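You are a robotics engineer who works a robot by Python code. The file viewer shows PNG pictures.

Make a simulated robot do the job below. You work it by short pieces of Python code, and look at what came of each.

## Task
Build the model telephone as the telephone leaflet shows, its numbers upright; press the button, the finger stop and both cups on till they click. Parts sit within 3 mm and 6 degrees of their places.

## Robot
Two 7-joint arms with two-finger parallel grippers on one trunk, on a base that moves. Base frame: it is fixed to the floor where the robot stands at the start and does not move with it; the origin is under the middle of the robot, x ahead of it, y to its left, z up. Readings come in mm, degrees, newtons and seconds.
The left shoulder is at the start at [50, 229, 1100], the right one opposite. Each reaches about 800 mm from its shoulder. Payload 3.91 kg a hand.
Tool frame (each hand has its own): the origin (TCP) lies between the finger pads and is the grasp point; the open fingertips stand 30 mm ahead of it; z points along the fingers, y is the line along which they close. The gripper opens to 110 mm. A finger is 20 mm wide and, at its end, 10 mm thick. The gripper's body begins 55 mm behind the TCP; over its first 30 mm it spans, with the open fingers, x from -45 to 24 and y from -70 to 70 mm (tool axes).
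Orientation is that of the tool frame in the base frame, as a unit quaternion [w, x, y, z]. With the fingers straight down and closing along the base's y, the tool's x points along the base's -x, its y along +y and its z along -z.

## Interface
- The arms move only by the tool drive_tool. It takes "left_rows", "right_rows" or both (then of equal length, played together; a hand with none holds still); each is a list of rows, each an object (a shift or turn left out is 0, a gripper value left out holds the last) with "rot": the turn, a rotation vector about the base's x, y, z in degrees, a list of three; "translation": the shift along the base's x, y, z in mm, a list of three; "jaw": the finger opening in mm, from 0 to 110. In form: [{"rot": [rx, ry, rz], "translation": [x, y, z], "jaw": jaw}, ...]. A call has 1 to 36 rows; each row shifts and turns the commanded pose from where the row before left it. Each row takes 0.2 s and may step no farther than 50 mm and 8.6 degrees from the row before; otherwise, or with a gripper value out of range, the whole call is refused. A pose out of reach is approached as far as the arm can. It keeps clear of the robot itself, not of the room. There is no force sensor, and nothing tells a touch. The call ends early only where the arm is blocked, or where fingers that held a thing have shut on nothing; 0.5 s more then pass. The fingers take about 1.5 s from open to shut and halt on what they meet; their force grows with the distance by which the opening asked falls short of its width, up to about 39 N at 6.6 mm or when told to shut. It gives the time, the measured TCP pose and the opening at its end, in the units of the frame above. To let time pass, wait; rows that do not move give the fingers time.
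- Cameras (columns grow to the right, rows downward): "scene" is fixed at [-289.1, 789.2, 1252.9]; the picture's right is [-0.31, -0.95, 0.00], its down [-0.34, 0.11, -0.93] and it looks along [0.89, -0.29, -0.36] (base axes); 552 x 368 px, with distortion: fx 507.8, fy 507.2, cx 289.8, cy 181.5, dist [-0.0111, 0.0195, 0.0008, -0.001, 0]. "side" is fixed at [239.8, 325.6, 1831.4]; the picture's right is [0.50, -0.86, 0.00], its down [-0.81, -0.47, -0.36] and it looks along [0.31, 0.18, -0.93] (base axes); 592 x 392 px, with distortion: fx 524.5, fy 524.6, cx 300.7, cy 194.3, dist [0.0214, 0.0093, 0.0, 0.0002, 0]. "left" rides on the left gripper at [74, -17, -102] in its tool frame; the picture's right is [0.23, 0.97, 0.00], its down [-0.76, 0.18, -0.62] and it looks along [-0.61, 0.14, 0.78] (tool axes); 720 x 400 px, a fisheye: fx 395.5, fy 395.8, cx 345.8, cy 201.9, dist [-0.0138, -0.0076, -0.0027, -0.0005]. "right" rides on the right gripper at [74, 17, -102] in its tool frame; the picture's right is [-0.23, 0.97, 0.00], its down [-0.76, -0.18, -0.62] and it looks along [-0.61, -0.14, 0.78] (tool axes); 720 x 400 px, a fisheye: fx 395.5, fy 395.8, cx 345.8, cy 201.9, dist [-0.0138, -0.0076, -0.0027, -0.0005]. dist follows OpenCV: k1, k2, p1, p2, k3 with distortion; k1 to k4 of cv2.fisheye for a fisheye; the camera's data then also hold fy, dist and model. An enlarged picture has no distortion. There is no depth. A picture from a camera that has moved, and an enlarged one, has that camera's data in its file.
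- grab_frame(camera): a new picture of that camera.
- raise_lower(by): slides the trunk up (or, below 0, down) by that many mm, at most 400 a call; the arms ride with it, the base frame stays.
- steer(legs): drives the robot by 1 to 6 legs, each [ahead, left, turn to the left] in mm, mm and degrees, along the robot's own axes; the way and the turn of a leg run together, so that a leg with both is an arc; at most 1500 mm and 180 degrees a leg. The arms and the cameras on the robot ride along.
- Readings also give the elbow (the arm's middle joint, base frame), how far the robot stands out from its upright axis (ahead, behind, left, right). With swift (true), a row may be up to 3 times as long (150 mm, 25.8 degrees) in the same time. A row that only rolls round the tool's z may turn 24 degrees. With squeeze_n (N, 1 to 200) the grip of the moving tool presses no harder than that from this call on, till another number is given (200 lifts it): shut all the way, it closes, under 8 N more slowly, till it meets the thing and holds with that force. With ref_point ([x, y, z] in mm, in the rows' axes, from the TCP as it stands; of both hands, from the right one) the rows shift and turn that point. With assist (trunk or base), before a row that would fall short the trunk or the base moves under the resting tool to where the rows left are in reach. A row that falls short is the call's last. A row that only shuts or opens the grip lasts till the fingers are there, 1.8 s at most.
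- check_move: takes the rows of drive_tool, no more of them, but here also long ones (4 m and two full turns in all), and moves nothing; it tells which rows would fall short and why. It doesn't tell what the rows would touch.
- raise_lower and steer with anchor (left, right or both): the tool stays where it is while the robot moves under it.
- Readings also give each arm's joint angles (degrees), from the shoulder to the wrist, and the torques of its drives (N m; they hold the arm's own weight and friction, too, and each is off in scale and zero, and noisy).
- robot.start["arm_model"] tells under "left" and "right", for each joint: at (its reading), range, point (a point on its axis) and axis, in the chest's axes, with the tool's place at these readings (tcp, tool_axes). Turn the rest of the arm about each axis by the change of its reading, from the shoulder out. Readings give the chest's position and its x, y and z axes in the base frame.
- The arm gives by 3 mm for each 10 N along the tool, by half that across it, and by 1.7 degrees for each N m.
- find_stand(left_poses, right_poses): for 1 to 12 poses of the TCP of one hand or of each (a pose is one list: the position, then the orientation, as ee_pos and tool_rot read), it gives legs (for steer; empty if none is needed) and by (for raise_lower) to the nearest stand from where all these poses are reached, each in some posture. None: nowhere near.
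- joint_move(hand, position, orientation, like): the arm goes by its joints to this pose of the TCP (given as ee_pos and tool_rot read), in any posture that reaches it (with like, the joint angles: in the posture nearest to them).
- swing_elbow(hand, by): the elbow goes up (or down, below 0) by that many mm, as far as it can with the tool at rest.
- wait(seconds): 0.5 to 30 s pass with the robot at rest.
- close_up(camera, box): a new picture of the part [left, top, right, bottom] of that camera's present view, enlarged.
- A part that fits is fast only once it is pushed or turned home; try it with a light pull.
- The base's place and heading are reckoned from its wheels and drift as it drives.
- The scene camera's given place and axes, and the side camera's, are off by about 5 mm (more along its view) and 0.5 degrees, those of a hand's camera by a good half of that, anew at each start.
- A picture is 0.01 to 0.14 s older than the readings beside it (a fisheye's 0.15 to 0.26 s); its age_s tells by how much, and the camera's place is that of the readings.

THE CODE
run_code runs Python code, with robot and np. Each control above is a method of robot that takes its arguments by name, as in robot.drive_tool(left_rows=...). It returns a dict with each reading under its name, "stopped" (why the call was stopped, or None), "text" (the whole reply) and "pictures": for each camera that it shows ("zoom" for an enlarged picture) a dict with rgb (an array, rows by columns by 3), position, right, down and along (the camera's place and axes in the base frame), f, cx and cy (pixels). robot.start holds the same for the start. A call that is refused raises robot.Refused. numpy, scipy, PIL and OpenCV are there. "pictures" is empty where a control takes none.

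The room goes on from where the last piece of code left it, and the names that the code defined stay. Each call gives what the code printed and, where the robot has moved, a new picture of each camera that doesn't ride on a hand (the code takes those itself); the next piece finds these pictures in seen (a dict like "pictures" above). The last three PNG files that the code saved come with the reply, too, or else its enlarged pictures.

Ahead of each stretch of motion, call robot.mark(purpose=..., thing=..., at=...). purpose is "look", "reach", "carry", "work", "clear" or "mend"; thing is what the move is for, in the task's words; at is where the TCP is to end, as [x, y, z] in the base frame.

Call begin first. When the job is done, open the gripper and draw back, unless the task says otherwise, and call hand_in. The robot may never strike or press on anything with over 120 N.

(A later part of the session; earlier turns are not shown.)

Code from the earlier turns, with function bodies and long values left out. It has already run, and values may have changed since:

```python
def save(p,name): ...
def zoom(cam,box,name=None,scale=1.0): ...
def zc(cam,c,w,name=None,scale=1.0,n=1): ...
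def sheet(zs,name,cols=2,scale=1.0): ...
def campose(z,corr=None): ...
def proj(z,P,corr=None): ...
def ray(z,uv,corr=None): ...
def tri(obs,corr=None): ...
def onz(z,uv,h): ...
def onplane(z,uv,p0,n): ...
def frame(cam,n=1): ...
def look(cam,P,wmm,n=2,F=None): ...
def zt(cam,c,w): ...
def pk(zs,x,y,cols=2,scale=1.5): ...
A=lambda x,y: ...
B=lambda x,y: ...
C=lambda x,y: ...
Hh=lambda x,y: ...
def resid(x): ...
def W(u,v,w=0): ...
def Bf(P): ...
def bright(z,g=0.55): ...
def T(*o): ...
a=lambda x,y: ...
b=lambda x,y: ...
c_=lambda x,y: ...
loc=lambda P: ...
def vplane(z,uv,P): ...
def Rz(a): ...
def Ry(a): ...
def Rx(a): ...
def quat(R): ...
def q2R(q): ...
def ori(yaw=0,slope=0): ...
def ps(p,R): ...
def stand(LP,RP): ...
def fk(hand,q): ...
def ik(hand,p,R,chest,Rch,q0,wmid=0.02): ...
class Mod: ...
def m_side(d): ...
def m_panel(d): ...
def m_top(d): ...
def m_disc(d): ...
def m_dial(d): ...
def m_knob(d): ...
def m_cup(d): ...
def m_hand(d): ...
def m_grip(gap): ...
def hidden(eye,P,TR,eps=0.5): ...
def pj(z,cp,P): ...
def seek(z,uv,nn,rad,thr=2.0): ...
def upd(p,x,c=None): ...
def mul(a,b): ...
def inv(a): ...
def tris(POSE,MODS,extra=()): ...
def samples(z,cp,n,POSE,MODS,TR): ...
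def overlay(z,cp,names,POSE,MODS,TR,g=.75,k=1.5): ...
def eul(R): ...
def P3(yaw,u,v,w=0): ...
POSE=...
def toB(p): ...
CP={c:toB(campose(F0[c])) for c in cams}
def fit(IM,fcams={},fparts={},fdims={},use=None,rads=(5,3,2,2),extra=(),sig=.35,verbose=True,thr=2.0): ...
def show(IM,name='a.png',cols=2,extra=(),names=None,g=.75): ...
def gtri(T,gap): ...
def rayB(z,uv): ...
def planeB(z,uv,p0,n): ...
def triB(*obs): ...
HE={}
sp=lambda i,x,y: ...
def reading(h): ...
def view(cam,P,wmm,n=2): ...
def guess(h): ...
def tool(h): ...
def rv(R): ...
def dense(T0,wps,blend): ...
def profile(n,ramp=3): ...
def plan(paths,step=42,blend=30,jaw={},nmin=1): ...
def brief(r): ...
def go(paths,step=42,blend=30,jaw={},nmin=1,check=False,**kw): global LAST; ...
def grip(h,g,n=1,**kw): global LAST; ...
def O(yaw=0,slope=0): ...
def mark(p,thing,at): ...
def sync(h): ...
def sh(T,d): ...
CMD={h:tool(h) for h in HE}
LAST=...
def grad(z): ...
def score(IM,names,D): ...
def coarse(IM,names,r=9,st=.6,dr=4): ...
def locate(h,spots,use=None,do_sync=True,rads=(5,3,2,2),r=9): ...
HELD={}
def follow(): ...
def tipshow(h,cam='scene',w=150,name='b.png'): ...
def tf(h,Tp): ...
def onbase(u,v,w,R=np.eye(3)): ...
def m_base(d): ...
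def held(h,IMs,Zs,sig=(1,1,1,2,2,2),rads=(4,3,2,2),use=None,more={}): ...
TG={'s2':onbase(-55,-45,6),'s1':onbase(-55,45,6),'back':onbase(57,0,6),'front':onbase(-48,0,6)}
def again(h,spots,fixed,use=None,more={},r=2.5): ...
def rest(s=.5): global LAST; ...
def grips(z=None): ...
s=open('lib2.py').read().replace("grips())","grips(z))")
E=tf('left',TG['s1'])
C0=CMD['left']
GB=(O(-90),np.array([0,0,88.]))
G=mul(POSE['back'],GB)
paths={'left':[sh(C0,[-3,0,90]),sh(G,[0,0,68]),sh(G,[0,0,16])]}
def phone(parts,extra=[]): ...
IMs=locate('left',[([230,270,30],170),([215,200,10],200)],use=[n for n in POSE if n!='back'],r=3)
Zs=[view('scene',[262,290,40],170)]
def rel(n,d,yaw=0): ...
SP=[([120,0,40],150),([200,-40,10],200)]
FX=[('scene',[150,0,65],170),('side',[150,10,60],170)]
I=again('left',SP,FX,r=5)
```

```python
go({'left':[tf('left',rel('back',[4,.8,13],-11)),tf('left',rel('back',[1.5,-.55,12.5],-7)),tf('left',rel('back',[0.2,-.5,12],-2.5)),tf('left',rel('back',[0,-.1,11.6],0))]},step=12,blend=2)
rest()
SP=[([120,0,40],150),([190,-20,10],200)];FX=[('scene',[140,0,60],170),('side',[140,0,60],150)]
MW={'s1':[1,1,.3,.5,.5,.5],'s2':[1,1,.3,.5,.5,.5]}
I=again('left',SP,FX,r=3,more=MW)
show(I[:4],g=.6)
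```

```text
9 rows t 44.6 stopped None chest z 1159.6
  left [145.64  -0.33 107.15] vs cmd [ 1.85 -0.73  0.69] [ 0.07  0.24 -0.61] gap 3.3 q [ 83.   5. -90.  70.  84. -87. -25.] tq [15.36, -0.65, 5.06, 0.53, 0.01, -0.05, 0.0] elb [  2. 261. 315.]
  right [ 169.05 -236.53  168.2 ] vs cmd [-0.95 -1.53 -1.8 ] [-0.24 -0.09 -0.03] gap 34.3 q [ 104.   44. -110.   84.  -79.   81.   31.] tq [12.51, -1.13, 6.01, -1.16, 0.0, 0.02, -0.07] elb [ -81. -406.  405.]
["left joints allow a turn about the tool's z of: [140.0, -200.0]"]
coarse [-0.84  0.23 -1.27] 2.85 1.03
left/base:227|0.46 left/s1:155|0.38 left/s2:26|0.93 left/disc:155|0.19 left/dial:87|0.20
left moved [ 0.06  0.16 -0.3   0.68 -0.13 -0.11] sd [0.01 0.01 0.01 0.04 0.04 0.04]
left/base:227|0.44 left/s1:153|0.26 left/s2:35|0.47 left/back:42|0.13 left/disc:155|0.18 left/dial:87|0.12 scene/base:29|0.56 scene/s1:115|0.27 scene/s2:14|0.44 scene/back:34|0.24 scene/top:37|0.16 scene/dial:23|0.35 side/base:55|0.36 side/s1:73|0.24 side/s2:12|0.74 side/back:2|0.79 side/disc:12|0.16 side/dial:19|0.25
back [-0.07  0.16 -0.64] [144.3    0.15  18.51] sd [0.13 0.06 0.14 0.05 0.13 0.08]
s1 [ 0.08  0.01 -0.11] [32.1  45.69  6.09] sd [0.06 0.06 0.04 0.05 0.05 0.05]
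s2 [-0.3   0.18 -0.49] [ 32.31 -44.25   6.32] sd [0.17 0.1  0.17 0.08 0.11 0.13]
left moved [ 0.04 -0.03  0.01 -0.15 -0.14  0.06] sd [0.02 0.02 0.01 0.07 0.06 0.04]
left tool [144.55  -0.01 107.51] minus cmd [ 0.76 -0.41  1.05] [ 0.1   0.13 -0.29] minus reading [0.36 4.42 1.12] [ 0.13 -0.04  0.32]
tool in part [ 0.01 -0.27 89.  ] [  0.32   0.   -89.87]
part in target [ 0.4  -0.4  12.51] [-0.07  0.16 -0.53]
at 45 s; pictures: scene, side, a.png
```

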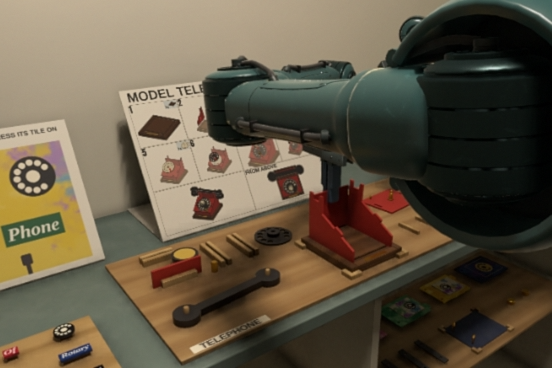

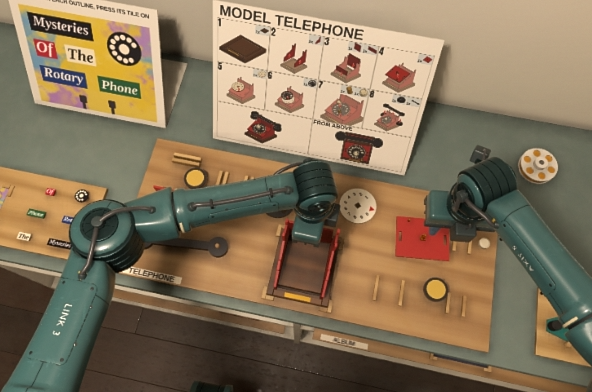

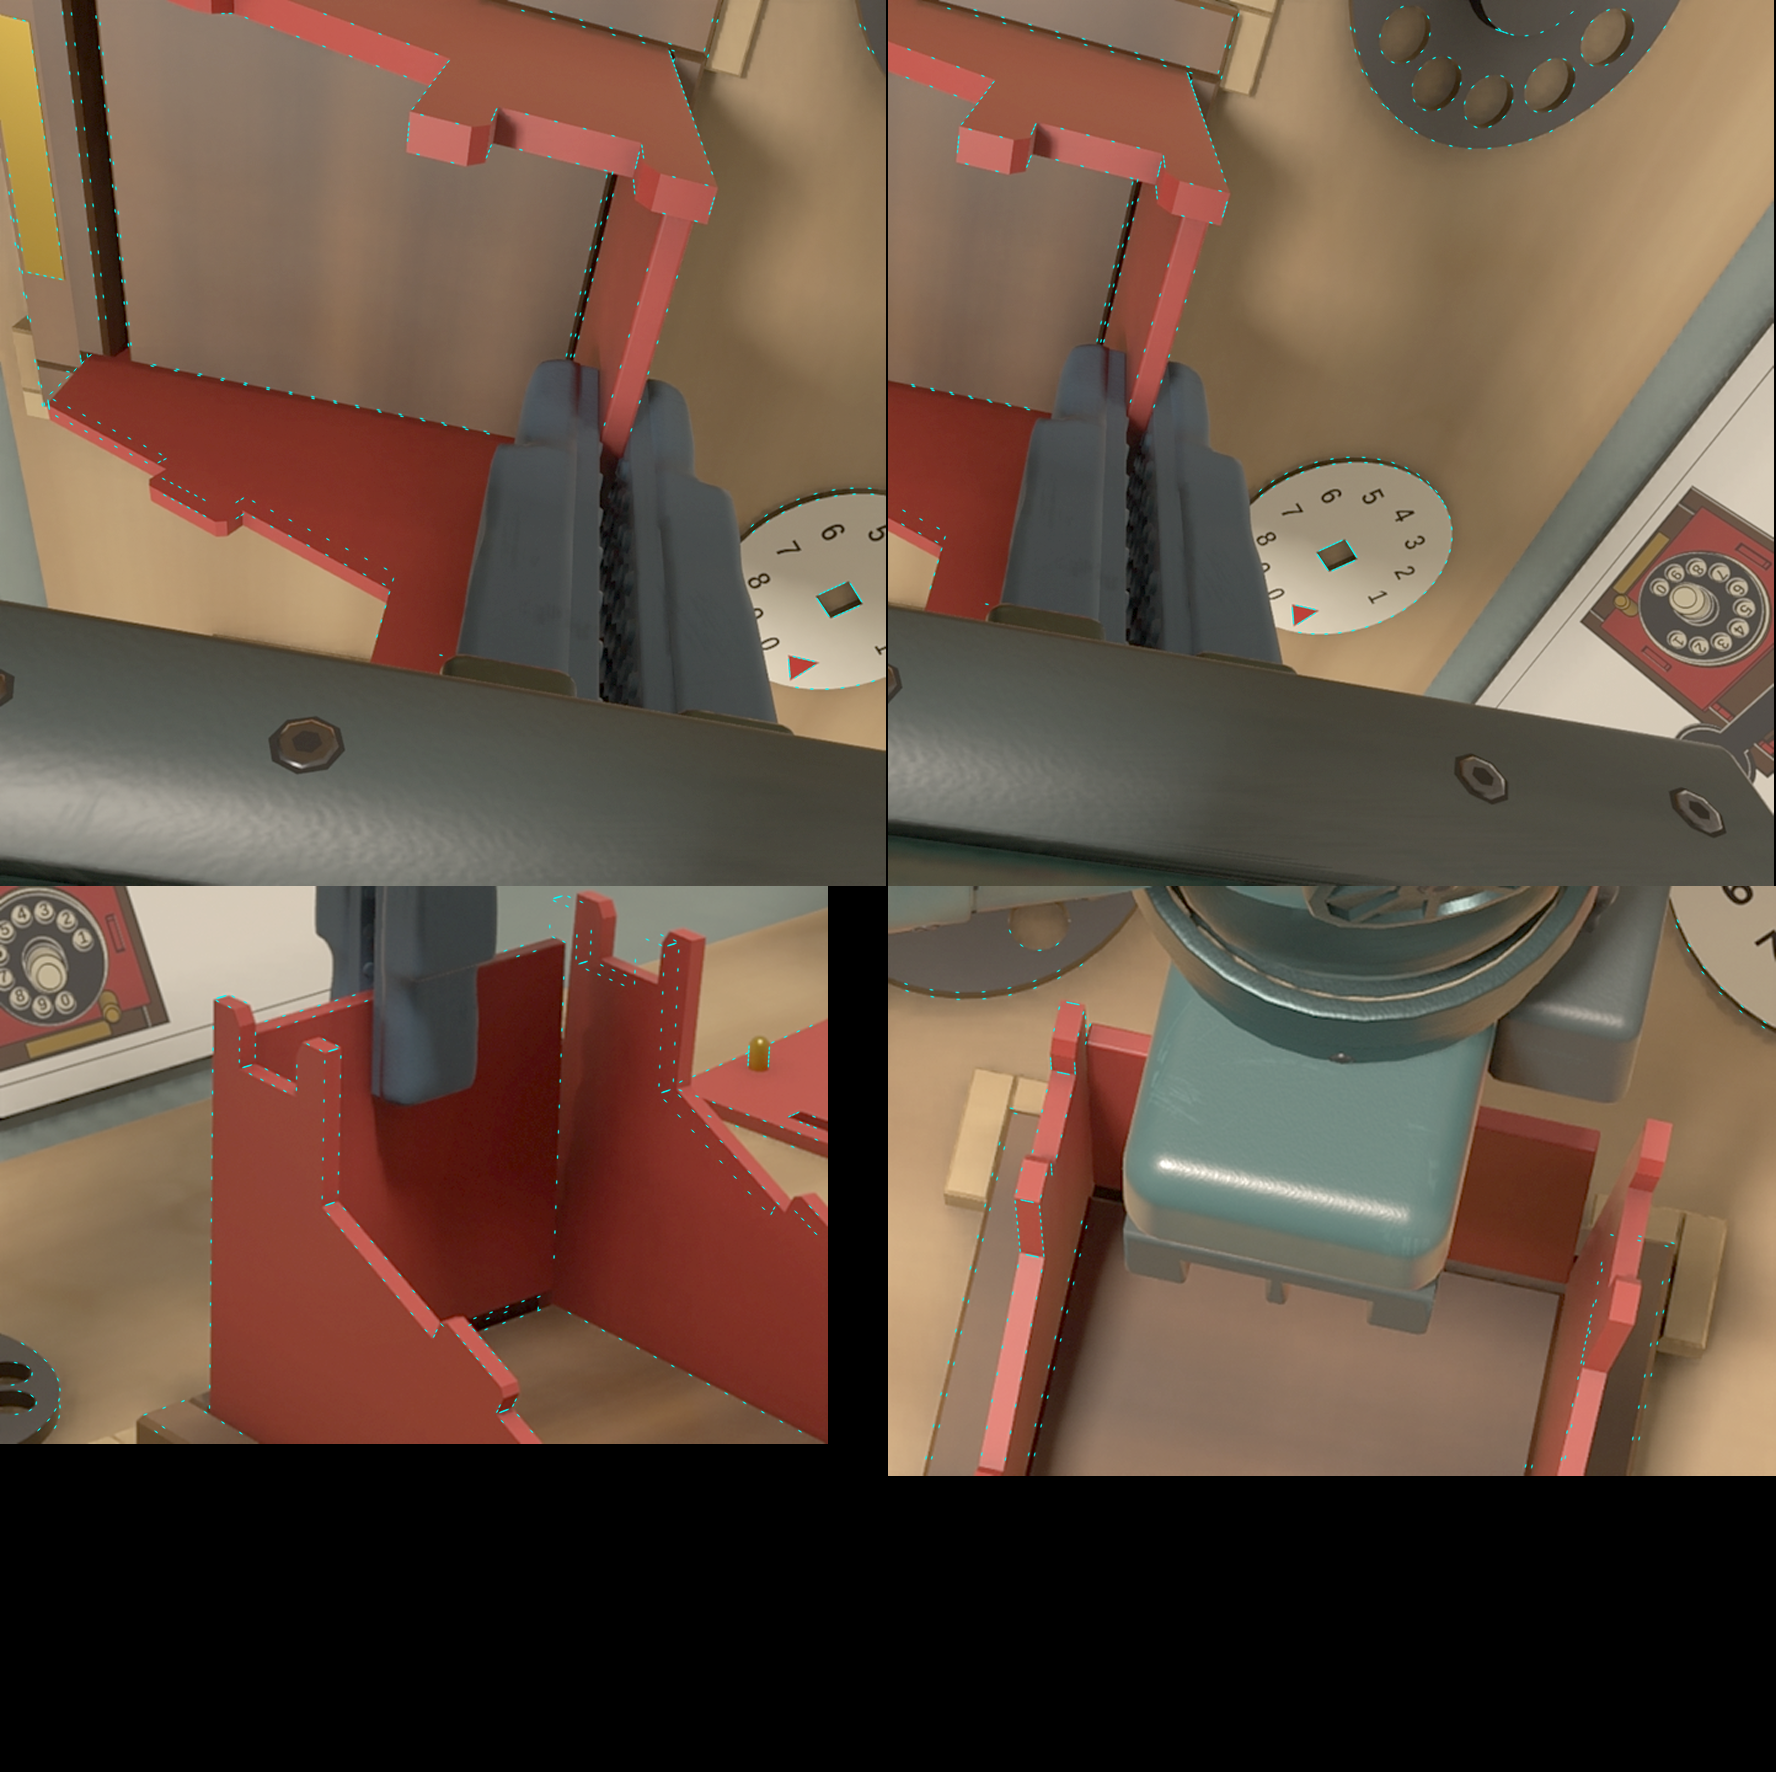

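```python
POSE['s2']=onbase(-55,-44.7,6.15,Rx(4.0))
fit(I,{},{'s2':[2,1,1,1,1,1]},use=['s2'],rads=(8,5,3,2))
held('left',I[:2],I[2:],more=MW)
go({'left':[tf('left',rel('back',[0,-.05,10.6])),tf('left',rel('back',[0,-.05,-.3]))]},step=4,blend=.8)
rest()
I=again('left',SP,FX,r=3,more=MW)
show([I[0],I[2]],g=.6)
```

```text
left/s2:72|0.07 scene/s2:79|0.14 side/s2:70|0.27
s2 [ 4.07  0.06 -0.12] [ 31.91 -44.03   6.21] sd [0.11 0.05 0.08 0.03 0.07 0.04]
left/base:227|0.45 left/s1:153|0.27 left/s2:72|0.07 left/back:42|0.13 left/disc:155|0.18 left/dial:87|0.13 scene/base:29|0.56 scene/s1:115|0.27 scene/s2:79|0.15 scene/back:34|0.24 scene/top:36|0.16 scene/dial:23|0.35 side/base:50|0.28 side/s1:73|0.22 side/s2:70|0.27 side/back:2|0.79 side/disc:12|0.16 side/dial:19|0.25
back [-0.08  0.17 -0.64] [144.3    0.14  18.5 ] sd [0.13 0.06 0.14 0.05 0.13 0.08]
s1 [ 0.08  0.02 -0.1 ] [32.1  45.68  6.1 ] sd [0.06 0.06 0.04 0.05 0.05 0.05]
s2 [ 4.07  0.06 -0.12] [ 31.91 -44.04   6.21] sd [0.11 0.05 0.08 0.04 0.07 0.04]
left moved [-0.    0.    0.    0.02  0.   -0.  ] sd [0.02 0.02 0.01 0.07 0.06 0.04]
left tool [144.57  -0.01 107.51] minus cmd [ 0.01  0.   -0.  ] [-0.  0.  0.] minus reading [0.37 4.43 1.11] [ 0.12 -0.03  0.32]
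tool in part [ 0.01 -0.26 89.01] [  0.31   0.   -89.87]
part in target [ 0.41 -0.41 12.5 ] [-0.08  0.17 -0.53]
6 rows t 47.0 stopped None chest z 1159.6
  left [144.41  -0.17  96.21] vs cmd [ 0.5 -0.4  1.5] [-0.27  0.29 -0.44] gap 3.3 q [ 82.   5. -90.  70.  83. -86. -25.] tq [14.72, -0.47, 4.75, 0.81, -0.13, -0.08, 0.06] elb [  2. 260. 305.]
  right [ 168.92 -236.59  168.3 ] vs cmd [-1.08 -1.59 -1.7 ] [-0.24 -0.09 -0.03] gap 34.3 q [ 104.   44. -110.   84.  -79.   81.   31.] tq [12.34, -0.95, 6.16, -1.22, 0.01, 0.05, -0.08] elb [ -81. -406.  405.]
["left joints allow a turn about the tool's z of: [140.0, -200.0]"]
coarse [-0.12  0.5  -0.32] 3.02 0.99
left/base:244|0.45 left/s1:159|0.42 left/s2:30|0.98 left/disc:157|0.15 left/dial:105|0.11
left moved [-0.12  0.2  -0.06  0.54  0.39 -0.26] sd [0.01 0.01 0.01 0.03 0.03 0.03]
left/base:245|0.42 left/s1:158|0.26 left/s2:31|0.27 left/back:24|0.39 left/disc:157|0.19 left/dial:104|0.08 scene/base:26|0.49 scene/s1:113|0.27 scene/s2:20|0.19 scene/back:17|0.26 scene/top:36|0.17 scene/dial:23|0.36 side/base:50|0.33 side/s1:76|0.19 side/s2:7|0.45 side/back:3|0.21 side/disc:12|0.13 side/dial:12|0.22
back [-0.24  0.15 -0.31] [143.84  -0.05   5.89] sd [0.25 0.48 0.21 0.29 0.17 0.13]
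s1 [0.08 0.02 0.01] [32.1  45.64  6.1 ] sd [0.06 0.06 0.04 0.05 0.05 0.05]
s2 [3.03 0.42 0.18] [ 31.75 -45.55   6.67] sd [0.49 0.17 0.19 0.11 0.24 0.12]
left moved [-0.06  0.01 -0.01  0.06  0.23 -0.08] sd [0.02 0.02 0.01 0.07 0.05 0.04]
left tool [144.15   0.01  94.85] minus cmd [ 0.25 -0.22  0.14] [-0.18  0.21 -0.07] minus reading [ 0.11  4.6  -0.24] [ 0.09 -0.08  0.37]
tool in part [ 0.07 -0.32 88.96] [  0.32   0.1  -89.73]
part in target [-0.05 -0.59 -0.11] [-0.24  0.15 -0.2 ]
at 48 s; pictures: scene, side, a.png
```

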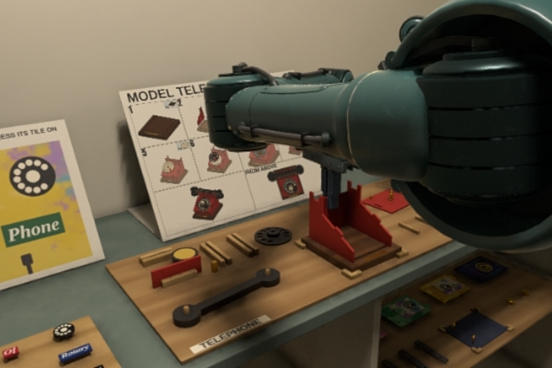

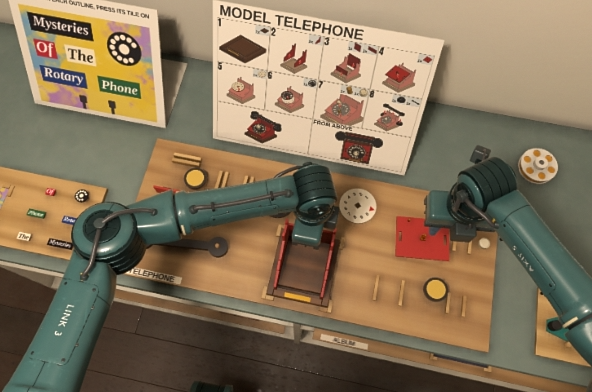

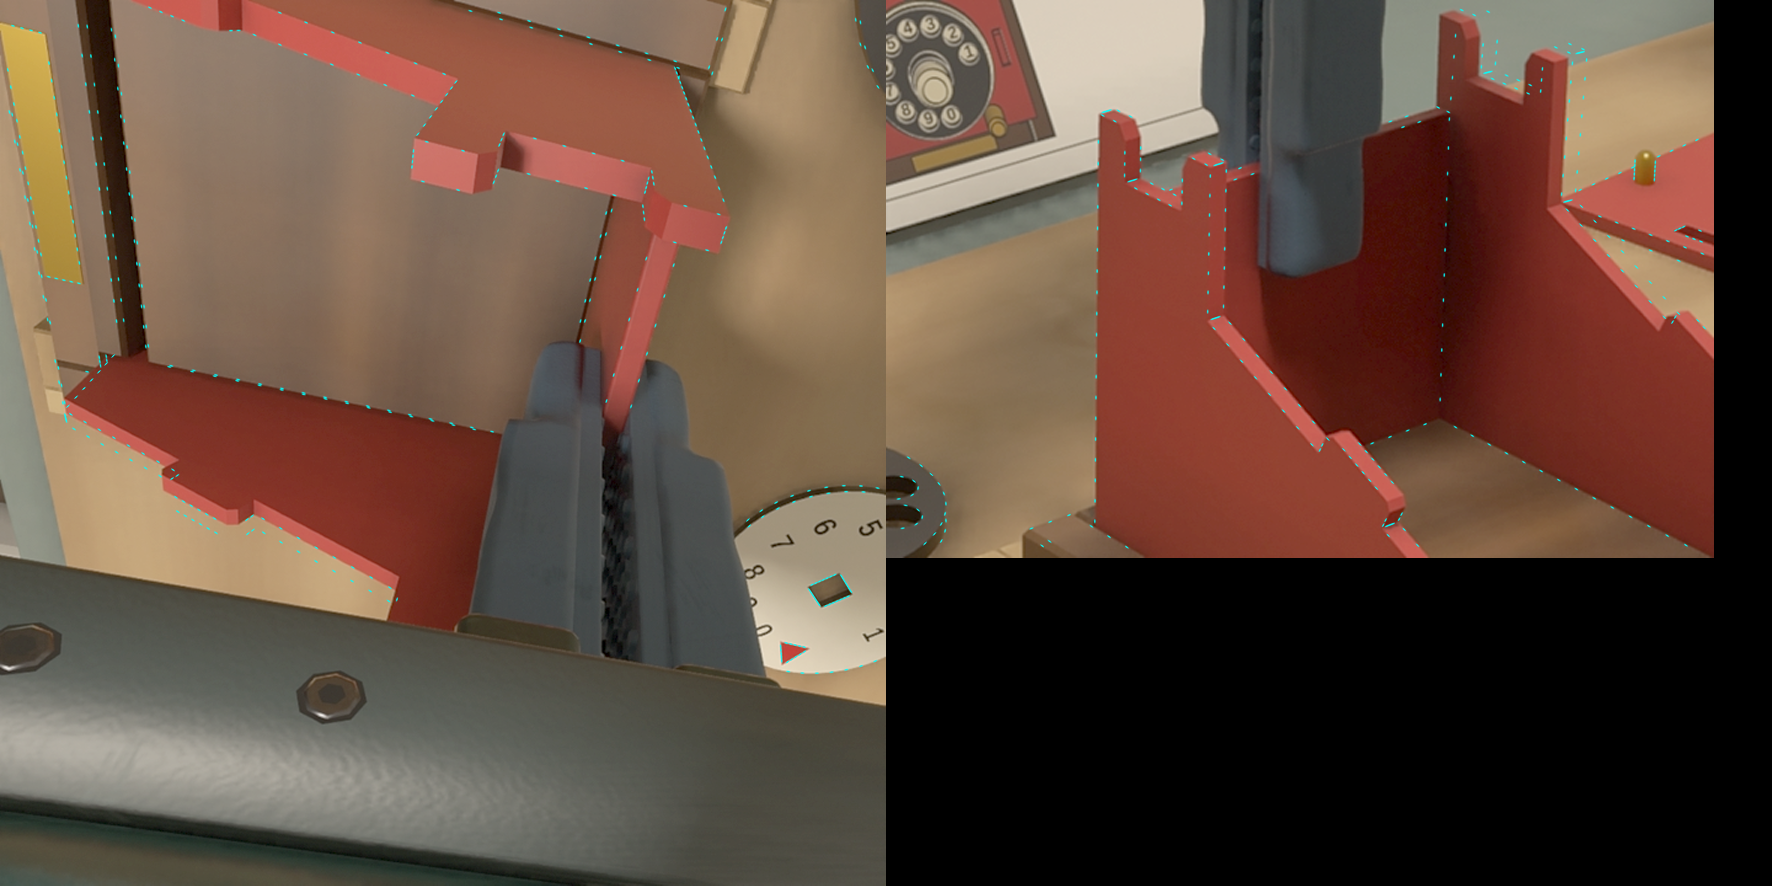

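```python
POSE['s2']=onbase(-55,-45.1,6.1)
C0=CMD['left']
mark('clear','back panel',C0[1]+[0,0,60])
grip('left',20); HELD.pop('left')
GF=(O(-90),np.array([0,0,48.]))
G=mul(POSE['front'],GF)
mark('reach','front panel',G[1])
paths={'left':[sh(C0,[0,0,68]),sh(C0,[15,110,68]),sh(G,[0,0,55]),G]}
go(paths,step=42,blend=[(25,30),(50,80),(60,25)])
rest(); CP['left']=mul(CMD['left'],HE['left'])
IMs=locate('left',[([200,270,20],140),([120,260,10],170)],r=5)
print('to grasp',G[1]-CMD['left'][1])
Zs=phone(['s1','s2','back'])
show(IMs+Zs[2:])
```

```text
t 48.3 left gap 20.1 None pos vs cmd [ 0.54  0.66 -1.5 ]
13 rows t 51.5 stopped None chest z 1160.9
  left [183.07 292.63  47.05] vs cmd [ 0.59  2.14 -0.95] [ 0.07 -0.09 -0.19] gap 20.1 q [ 76.  42. -90.  78.  82. -79. -54.] tq [13.81, 1.39, 5.01, 1.0, -0.07, -0.02, 0.11] elb [-64. 448. 295.]
  right [ 168.95 -236.81  168.3 ] vs cmd [-1.05 -1.81 -1.7 ] [-0.24 -0.09 -0.03] gap 34.3 q [ 104.   44. -110.   84.  -79.   81.   31.] tq [12.36, -1.46, 6.13, -1.44, 0.03, 0.03, -0.02] elb [ -81. -406.  405.]
["left joints allow a turn about the tool's z of: [110.0, -230.0]"]
coarse [ 0.68 -1.99  1.55] 2.67 0.78
left/front:137|0.18 left/cupL:48|0.34 left/hand:115|0.11
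left moved [ 0.07 -0.15  0.04 -0.52 -0.38 -0.1 ] sd [0.07 0.05 0.02 0.13 0.17 0.11]
left tool [181.6  292.23  46.31] minus cmd [-0.89  1.74 -1.69] [ 0.07 -0.15  0.04] minus reading [-1.26  4.17 -0.99] [ 0.   -0.06  0.22]
to grasp [ 0.89 -1.74  1.69]
scene/base:288|0.30 scene/s1:195|0.23 scene/s2:142|0.16 scene/back:42|0.20 side/base:404|0.35 side/s1:157|0.24 side/s2:205|0.34 side/back:55|0.23
base [ 0.    0.   -0.11] [86.9   0.66  0.  ] sd [0.02 0.02 0.02]
s1 [-0.    0.09 -0.09] [32.06 45.72  6.1 ] sd [0.08 0.05 0.05 0.04 0.04 0.04]
s2 [-0.04  0.12 -0.25] [ 31.87 -44.28   6.09] sd [0.04 0.06 0.03 0.04 0.02 0.04]
back [ 0.07  0.19 -0.17] [143.93   0.3    5.79] sd [0.13 0.15 0.12 0.1  0.05 0.09]
at 52 s; pictures: scene, side, a.png
```

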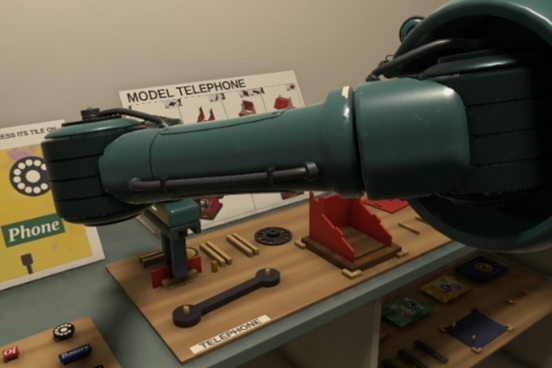

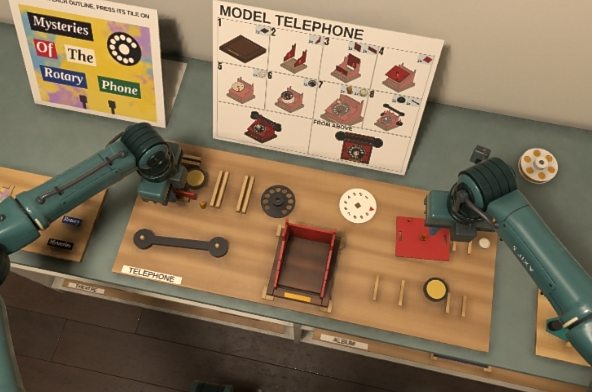

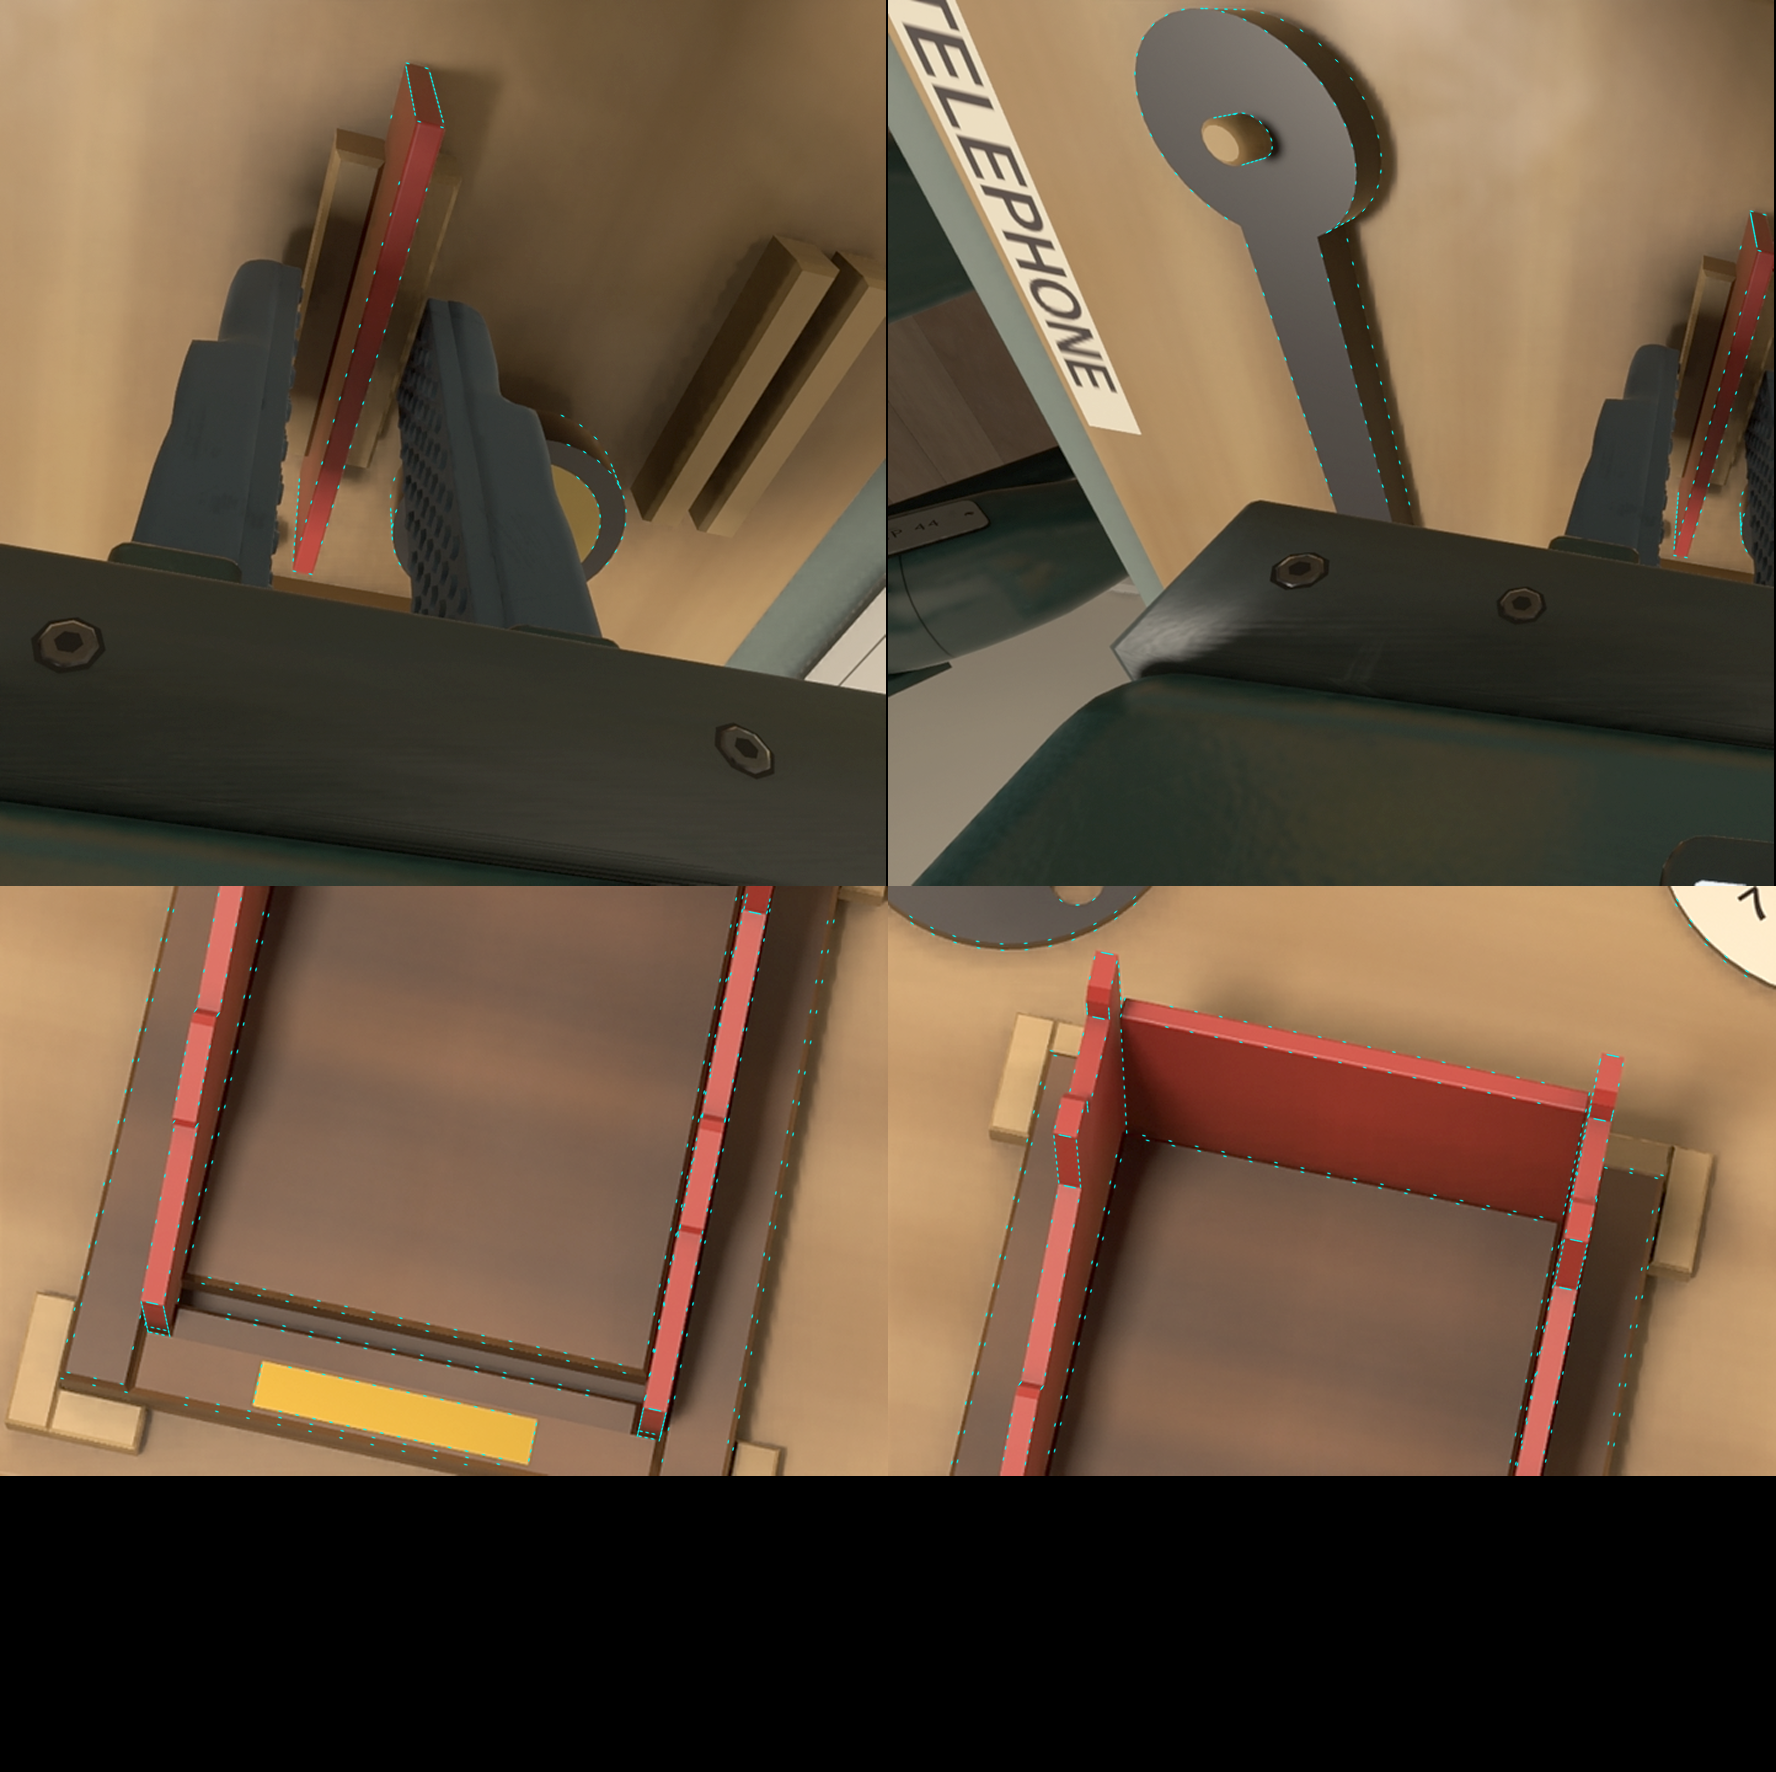

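```python
go({'left':[G]},step=9,jaw={'left':[(0,13)]})
grip('left',0,squeeze_n=25)
CP['left']=mul(CMD['left'],HE['left'])
IMs=locate('left',[([200,270,20],140),([120,260,10],170)],use=[n for n in POSE if n!='front'],r=2,do_sync=False)
HELD['left']='front'
Zs=[view('scene',[182,290,20],130)]
held('left',IMs,Zs,sig=(.05,1,1,1,.1,.05),use=['front','cupL','stop','hand'])
mark('carry','front panel',tf('left',TG['front'])[1])
go({'left':[sh(CMD['left'],[-5,0,66]),tf('left',rel('front',[-6,70,66],-12)),tf('left',rel('front',[0,0,62],-14)),tf('left',rel('front',[0,0,44],-14))]},step=38,blend=[(32,60),(50,30),(25,14)])
rest()
SP=[([50,0,30],130),([110,0,40],150)];FX=[('scene',[45,0,50],150),('side',[45,0,50],150)]
I=again('left',SP,FX,r=5)
show(I[:4],g=.6)
```

```text
1 rows t 52.7 stopped None chest z 1160.9
  left [181.05 289.67  48.71] vs cmd [-1.43 -0.82  0.71] [-0.03 -0.16 -0.  ] gap 13.6 q [ 77.  42. -90.  78.  82. -79. -54.] tq [14.26, 0.54, 5.28, 0.64, -0.01, -0.04, 0.08] elb [-64. 447. 296.]
  right [ 168.98 -236.72  168.3 ] vs cmd [-1.02 -1.72 -1.7 ] [-0.24 -0.09 -0.03] gap 34.3 q [ 104.   44. -110.   84.  -79.   81.   31.] tq [12.42, -1.01, 6.25, -1.19, 0.01, 0.05, -0.08] elb [ -81. -406.  405.]
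["left joints allow a turn about the tool's z of: [110.0, -230.0]"]
t 53.6 left gap 2.8 None pos vs cmd [-1.37 -0.95  0.81]
coarse [-0.49  0.55 -1.14] 3.09 1.29
left/cupL:48|0.14 left/hand:105|0.09
left moved [ 0.06 -0.18  0.13 -0.86 -0.09 -0.3 ] sd [0.08 0.07 0.04 0.27 0.2  0.12]
left/front:72|0.34 left/cupL:48|0.16 left/hand:105|0.10 scene/front:65|0.19 scene/cupL:35|0.26 scene/stop:33|0.37
front [-0.   -0.14 -0.22] [182.47 290.43   0.01] sd [0.04 0.16 0.08 0.08 0.04 0.04]
left moved [-0.   -0.02  0.   -0.07 -0.   -0.02] sd [0.07 0.06 0.03 0.22 0.17 0.11]
left tool [182.57 289.99  48.81] minus cmd [ 0.09 -0.5   0.81] [ 0.06 -0.19  0.14] minus reading [ 0.2   4.61 -0.98] [ 0.08 -0.03  0.14]
tool in part [ 0.23 -0.44 48.8 ] [  0.09   0.   -89.81]
part in target [143.03 289.95  -5.99] [-0.   -0.14 -0.11]
13 rows t 56.6 stopped None chest z 1159.4
  left [ 38.7   -1.51 100.61] vs cmd [-0.31 -1.77  1.81] [ 0.17 -0.08 -0.28] gap 2.8 q [ 82.  11. -92.  97.  81. -88. -17.] tq [12.35, -0.22, 5.21, 0.88, -0.09, 0.06, 0.02] elb [  1. 290. 308.]
  right [ 168.98 -236.72  168.4 ] vs cmd [-1.02 -1.72 -1.6 ] [-0.35 -0.08 -0.03] gap 34.3 q [ 104.   44. -110.   84.  -79.   81.   31.] tq [12.41, -0.77, 6.2, -1.47, 0.0, 0.01, -0.07] elb [ -81. -406.  405.]
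["left joints allow a turn about the tool's z of: [150.0, -200.0]"]
coarse [ 0.09  1.69 -1.97] 2.99 0.71
left/base:279|0.43 left/s1:165|0.29 left/s2:119|0.21 left/back:40|0.35 left/top:13|0.18 left/disc:81|0.14 left/dial:59|0.19
left moved [ 0.07 -0.08  0.06 -0.26 -0.38 -0.23] sd [0.01 0.01 0.01 0.04 0.03 0.04]
left/base:279|0.44 left/s1:165|0.30 left/s2:119|0.19 left/front:89|0.28 left/back:40|0.34 left/top:13|0.17 left/disc:81|0.13 left/dial:58|0.17 scene/base:147|0.56 scene/s1:62|0.24 scene/s2:22|0.09 scene/back:5|0.45 scene/front:78|0.31 scene/top:21|0.12 side/base:51|0.23 side/s2:23|0.41 side/front:14|0.28
front [  0.21   0.21 -13.89] [38.94 -1.12 51.54] sd [0.09 0.1  0.06 0.04 0.04 0.05]
left moved [ 0.    0.   -0.    0.01  0.   -0.  ] sd [0.01 0.01 0.01 0.04 0.03 0.04]
left tool [ 38.89  -1.68 100.45] minus cmd [-0.12 -1.94  1.65] [ 0.07 -0.08  0.06] minus reading [ 0.38  4.13 -0.84] [-0.1   0.01  0.33]
tool in part [-0.09 -0.38 48.91] [  0.2   -0.3  -89.97]
part in target [ 0.04 -1.86 45.54] [  0.23   0.19 -13.78]
at 57 s; pictures: scene, side, a.png
```

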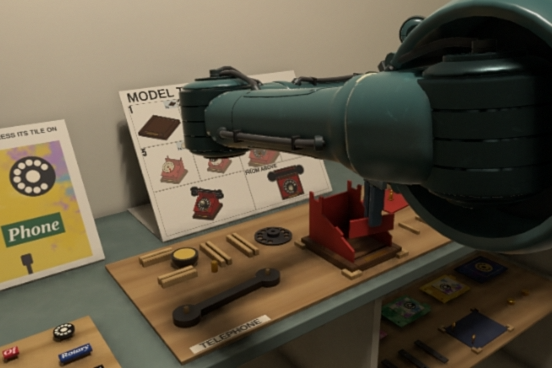

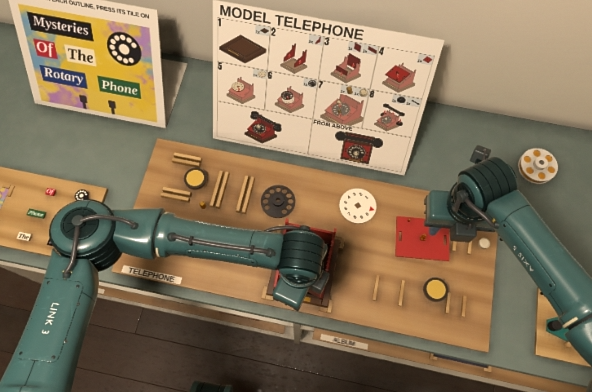

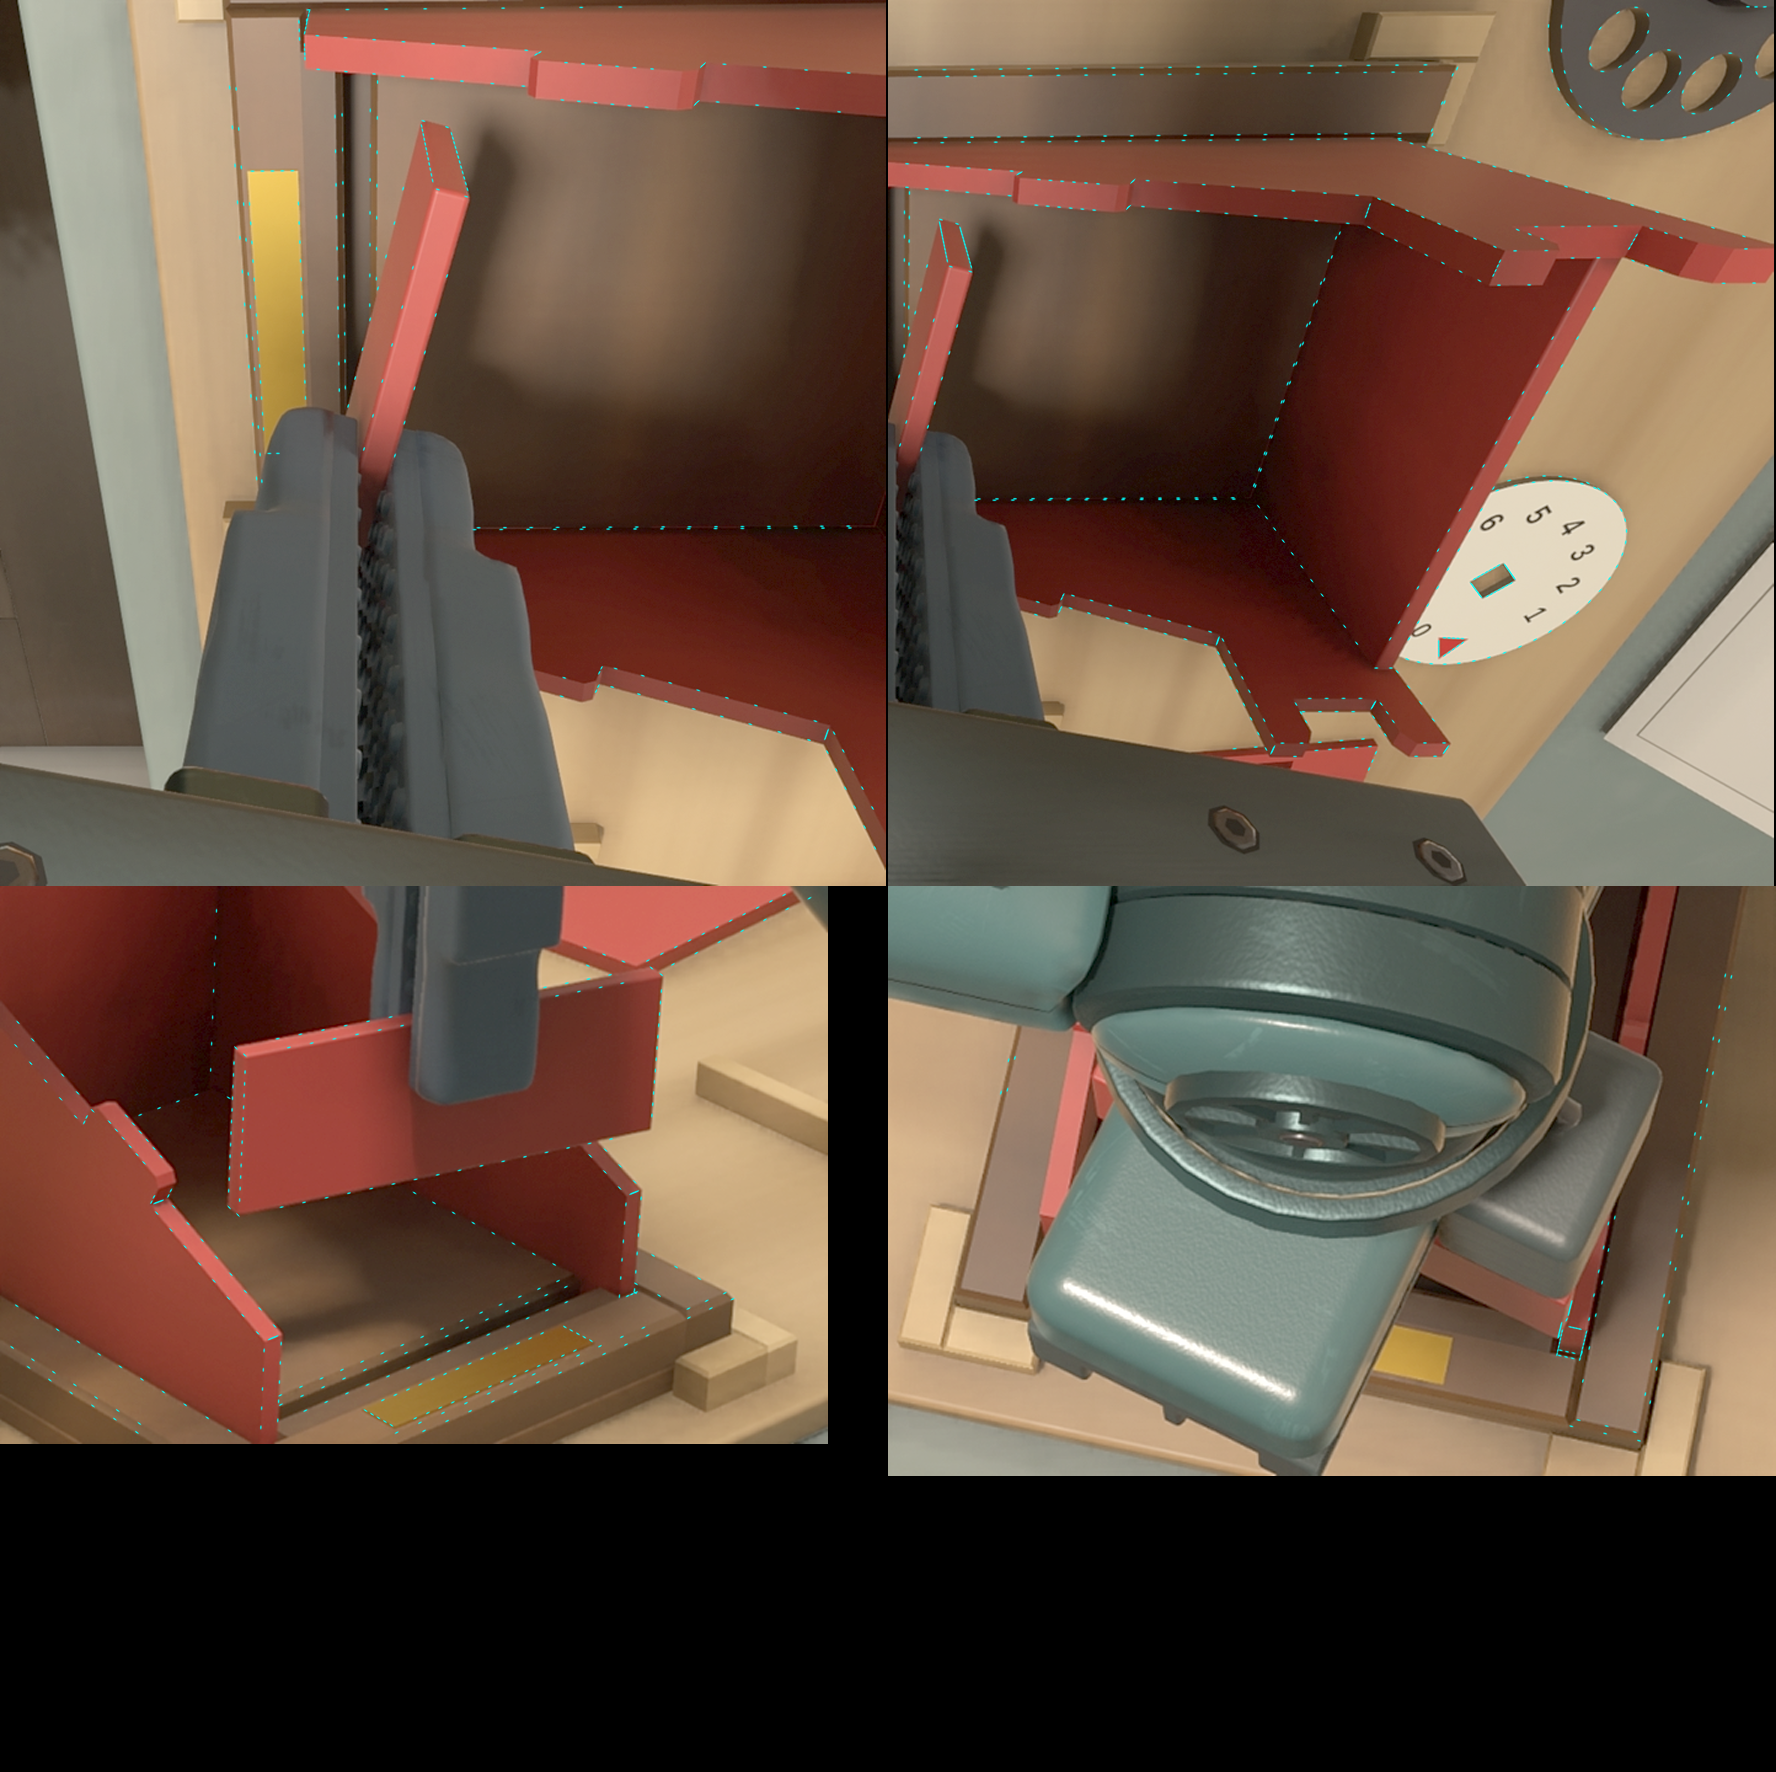

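```python
go({'left':[tf('left',rel('front',[.5,.05,40],-13.5)),tf('left',rel('front',[1,.05,27],-12)),tf('left',rel('front',[0,.05,17],-1.5)),tf('left',rel('front',[0,.05,11.8],0))]},step=13,blend=3)
rest()
FX=[('scene',[45,0,35],150),('side',[45,0,30],150)]
I=again('left',SP,FX,r=3,more=MW)
show(I[:4],g=.6)
```

```text
10 rows t 59.4 stopped None chest z 1159.4
  left [39.44  1.83 64.75] vs cmd [ 0.63  1.42 -1.96] [-0.31  0.05 -0.51] gap 2.8 q [ 78.  11. -93.  96.  77. -85.  -5.] tq [12.58, -1.35, 5.2, 1.17, -0.07, -0.02, 0.05] elb [ -2. 295. 284.]
  right [ 168.98 -236.72  168.3 ] vs cmd [-1.02 -1.72 -1.7 ] [-0.24 -0.09 -0.03] gap 34.3 q [ 104.   44. -110.   84.  -79.   81.   31.] tq [12.28, -0.92, 6.06, -1.25, -0.04, 0.06, -0.04] elb [ -76. -404.  402.]
["left joints allow a turn about the tool's z of: [160.0, -190.0]"]
coarse [-0.97  0.25  0.79] 2.32 0.84
left/base:245|0.53 left/s1:161|0.63 left/back:32|0.37 left/disc:7|0.27 left/dial:146|0.16
left moved [-0.03  0.1  -0.11  0.28  0.42  0.14] sd [0.02 0.02 0.01 0.05 0.05 0.05]
left/base:309|0.37 left/s1:191|0.22 left/back:32|0.27 left/front:58|0.21 left/disc:8|0.25 left/dial:146|0.11 scene/base:143|0.40 scene/s1:65|0.25 scene/s2:24|0.11 scene/back:1|0.18 scene/front:54|0.19 scene/top:1|0.05 side/base:72|0.22 side/s1:8|0.14 side/s2:30|0.08
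front [-0.39  0.06 -0.4 ] [39.6   1.52 17.44] sd [0.11 0.11 0.07 0.05 0.07 0.07]
s1 [-0.96 -0.12 -0.26] [32.07 45.81  6.07] sd [0.06 0.07 0.03 0.03 0.03 0.05]
s2 [-0.08  0.01 -0.23] [ 31.99 -44.35   5.92] sd [0.27 0.3  0.19 0.08 0.14 0.27]
left moved [-0.27 -0.   -0.21  0.14  1.43 -0.17] sd [0.03 0.02 0.01 0.06 0.07 0.06]
left tool [39.63  1.39 66.23] minus cmd [ 0.82  0.98 -0.48] [-0.29  0.1  -0.31] minus reading [0.6  3.78 0.64] [0.02 0.04 0.19]
tool in part [-0.03 -0.46 48.78] [  0.26  -0.2  -89.99]
part in target [ 0.71  0.78 11.44] [-0.39  0.07 -0.29]
at 60 s; pictures: scene, side, a.png
```

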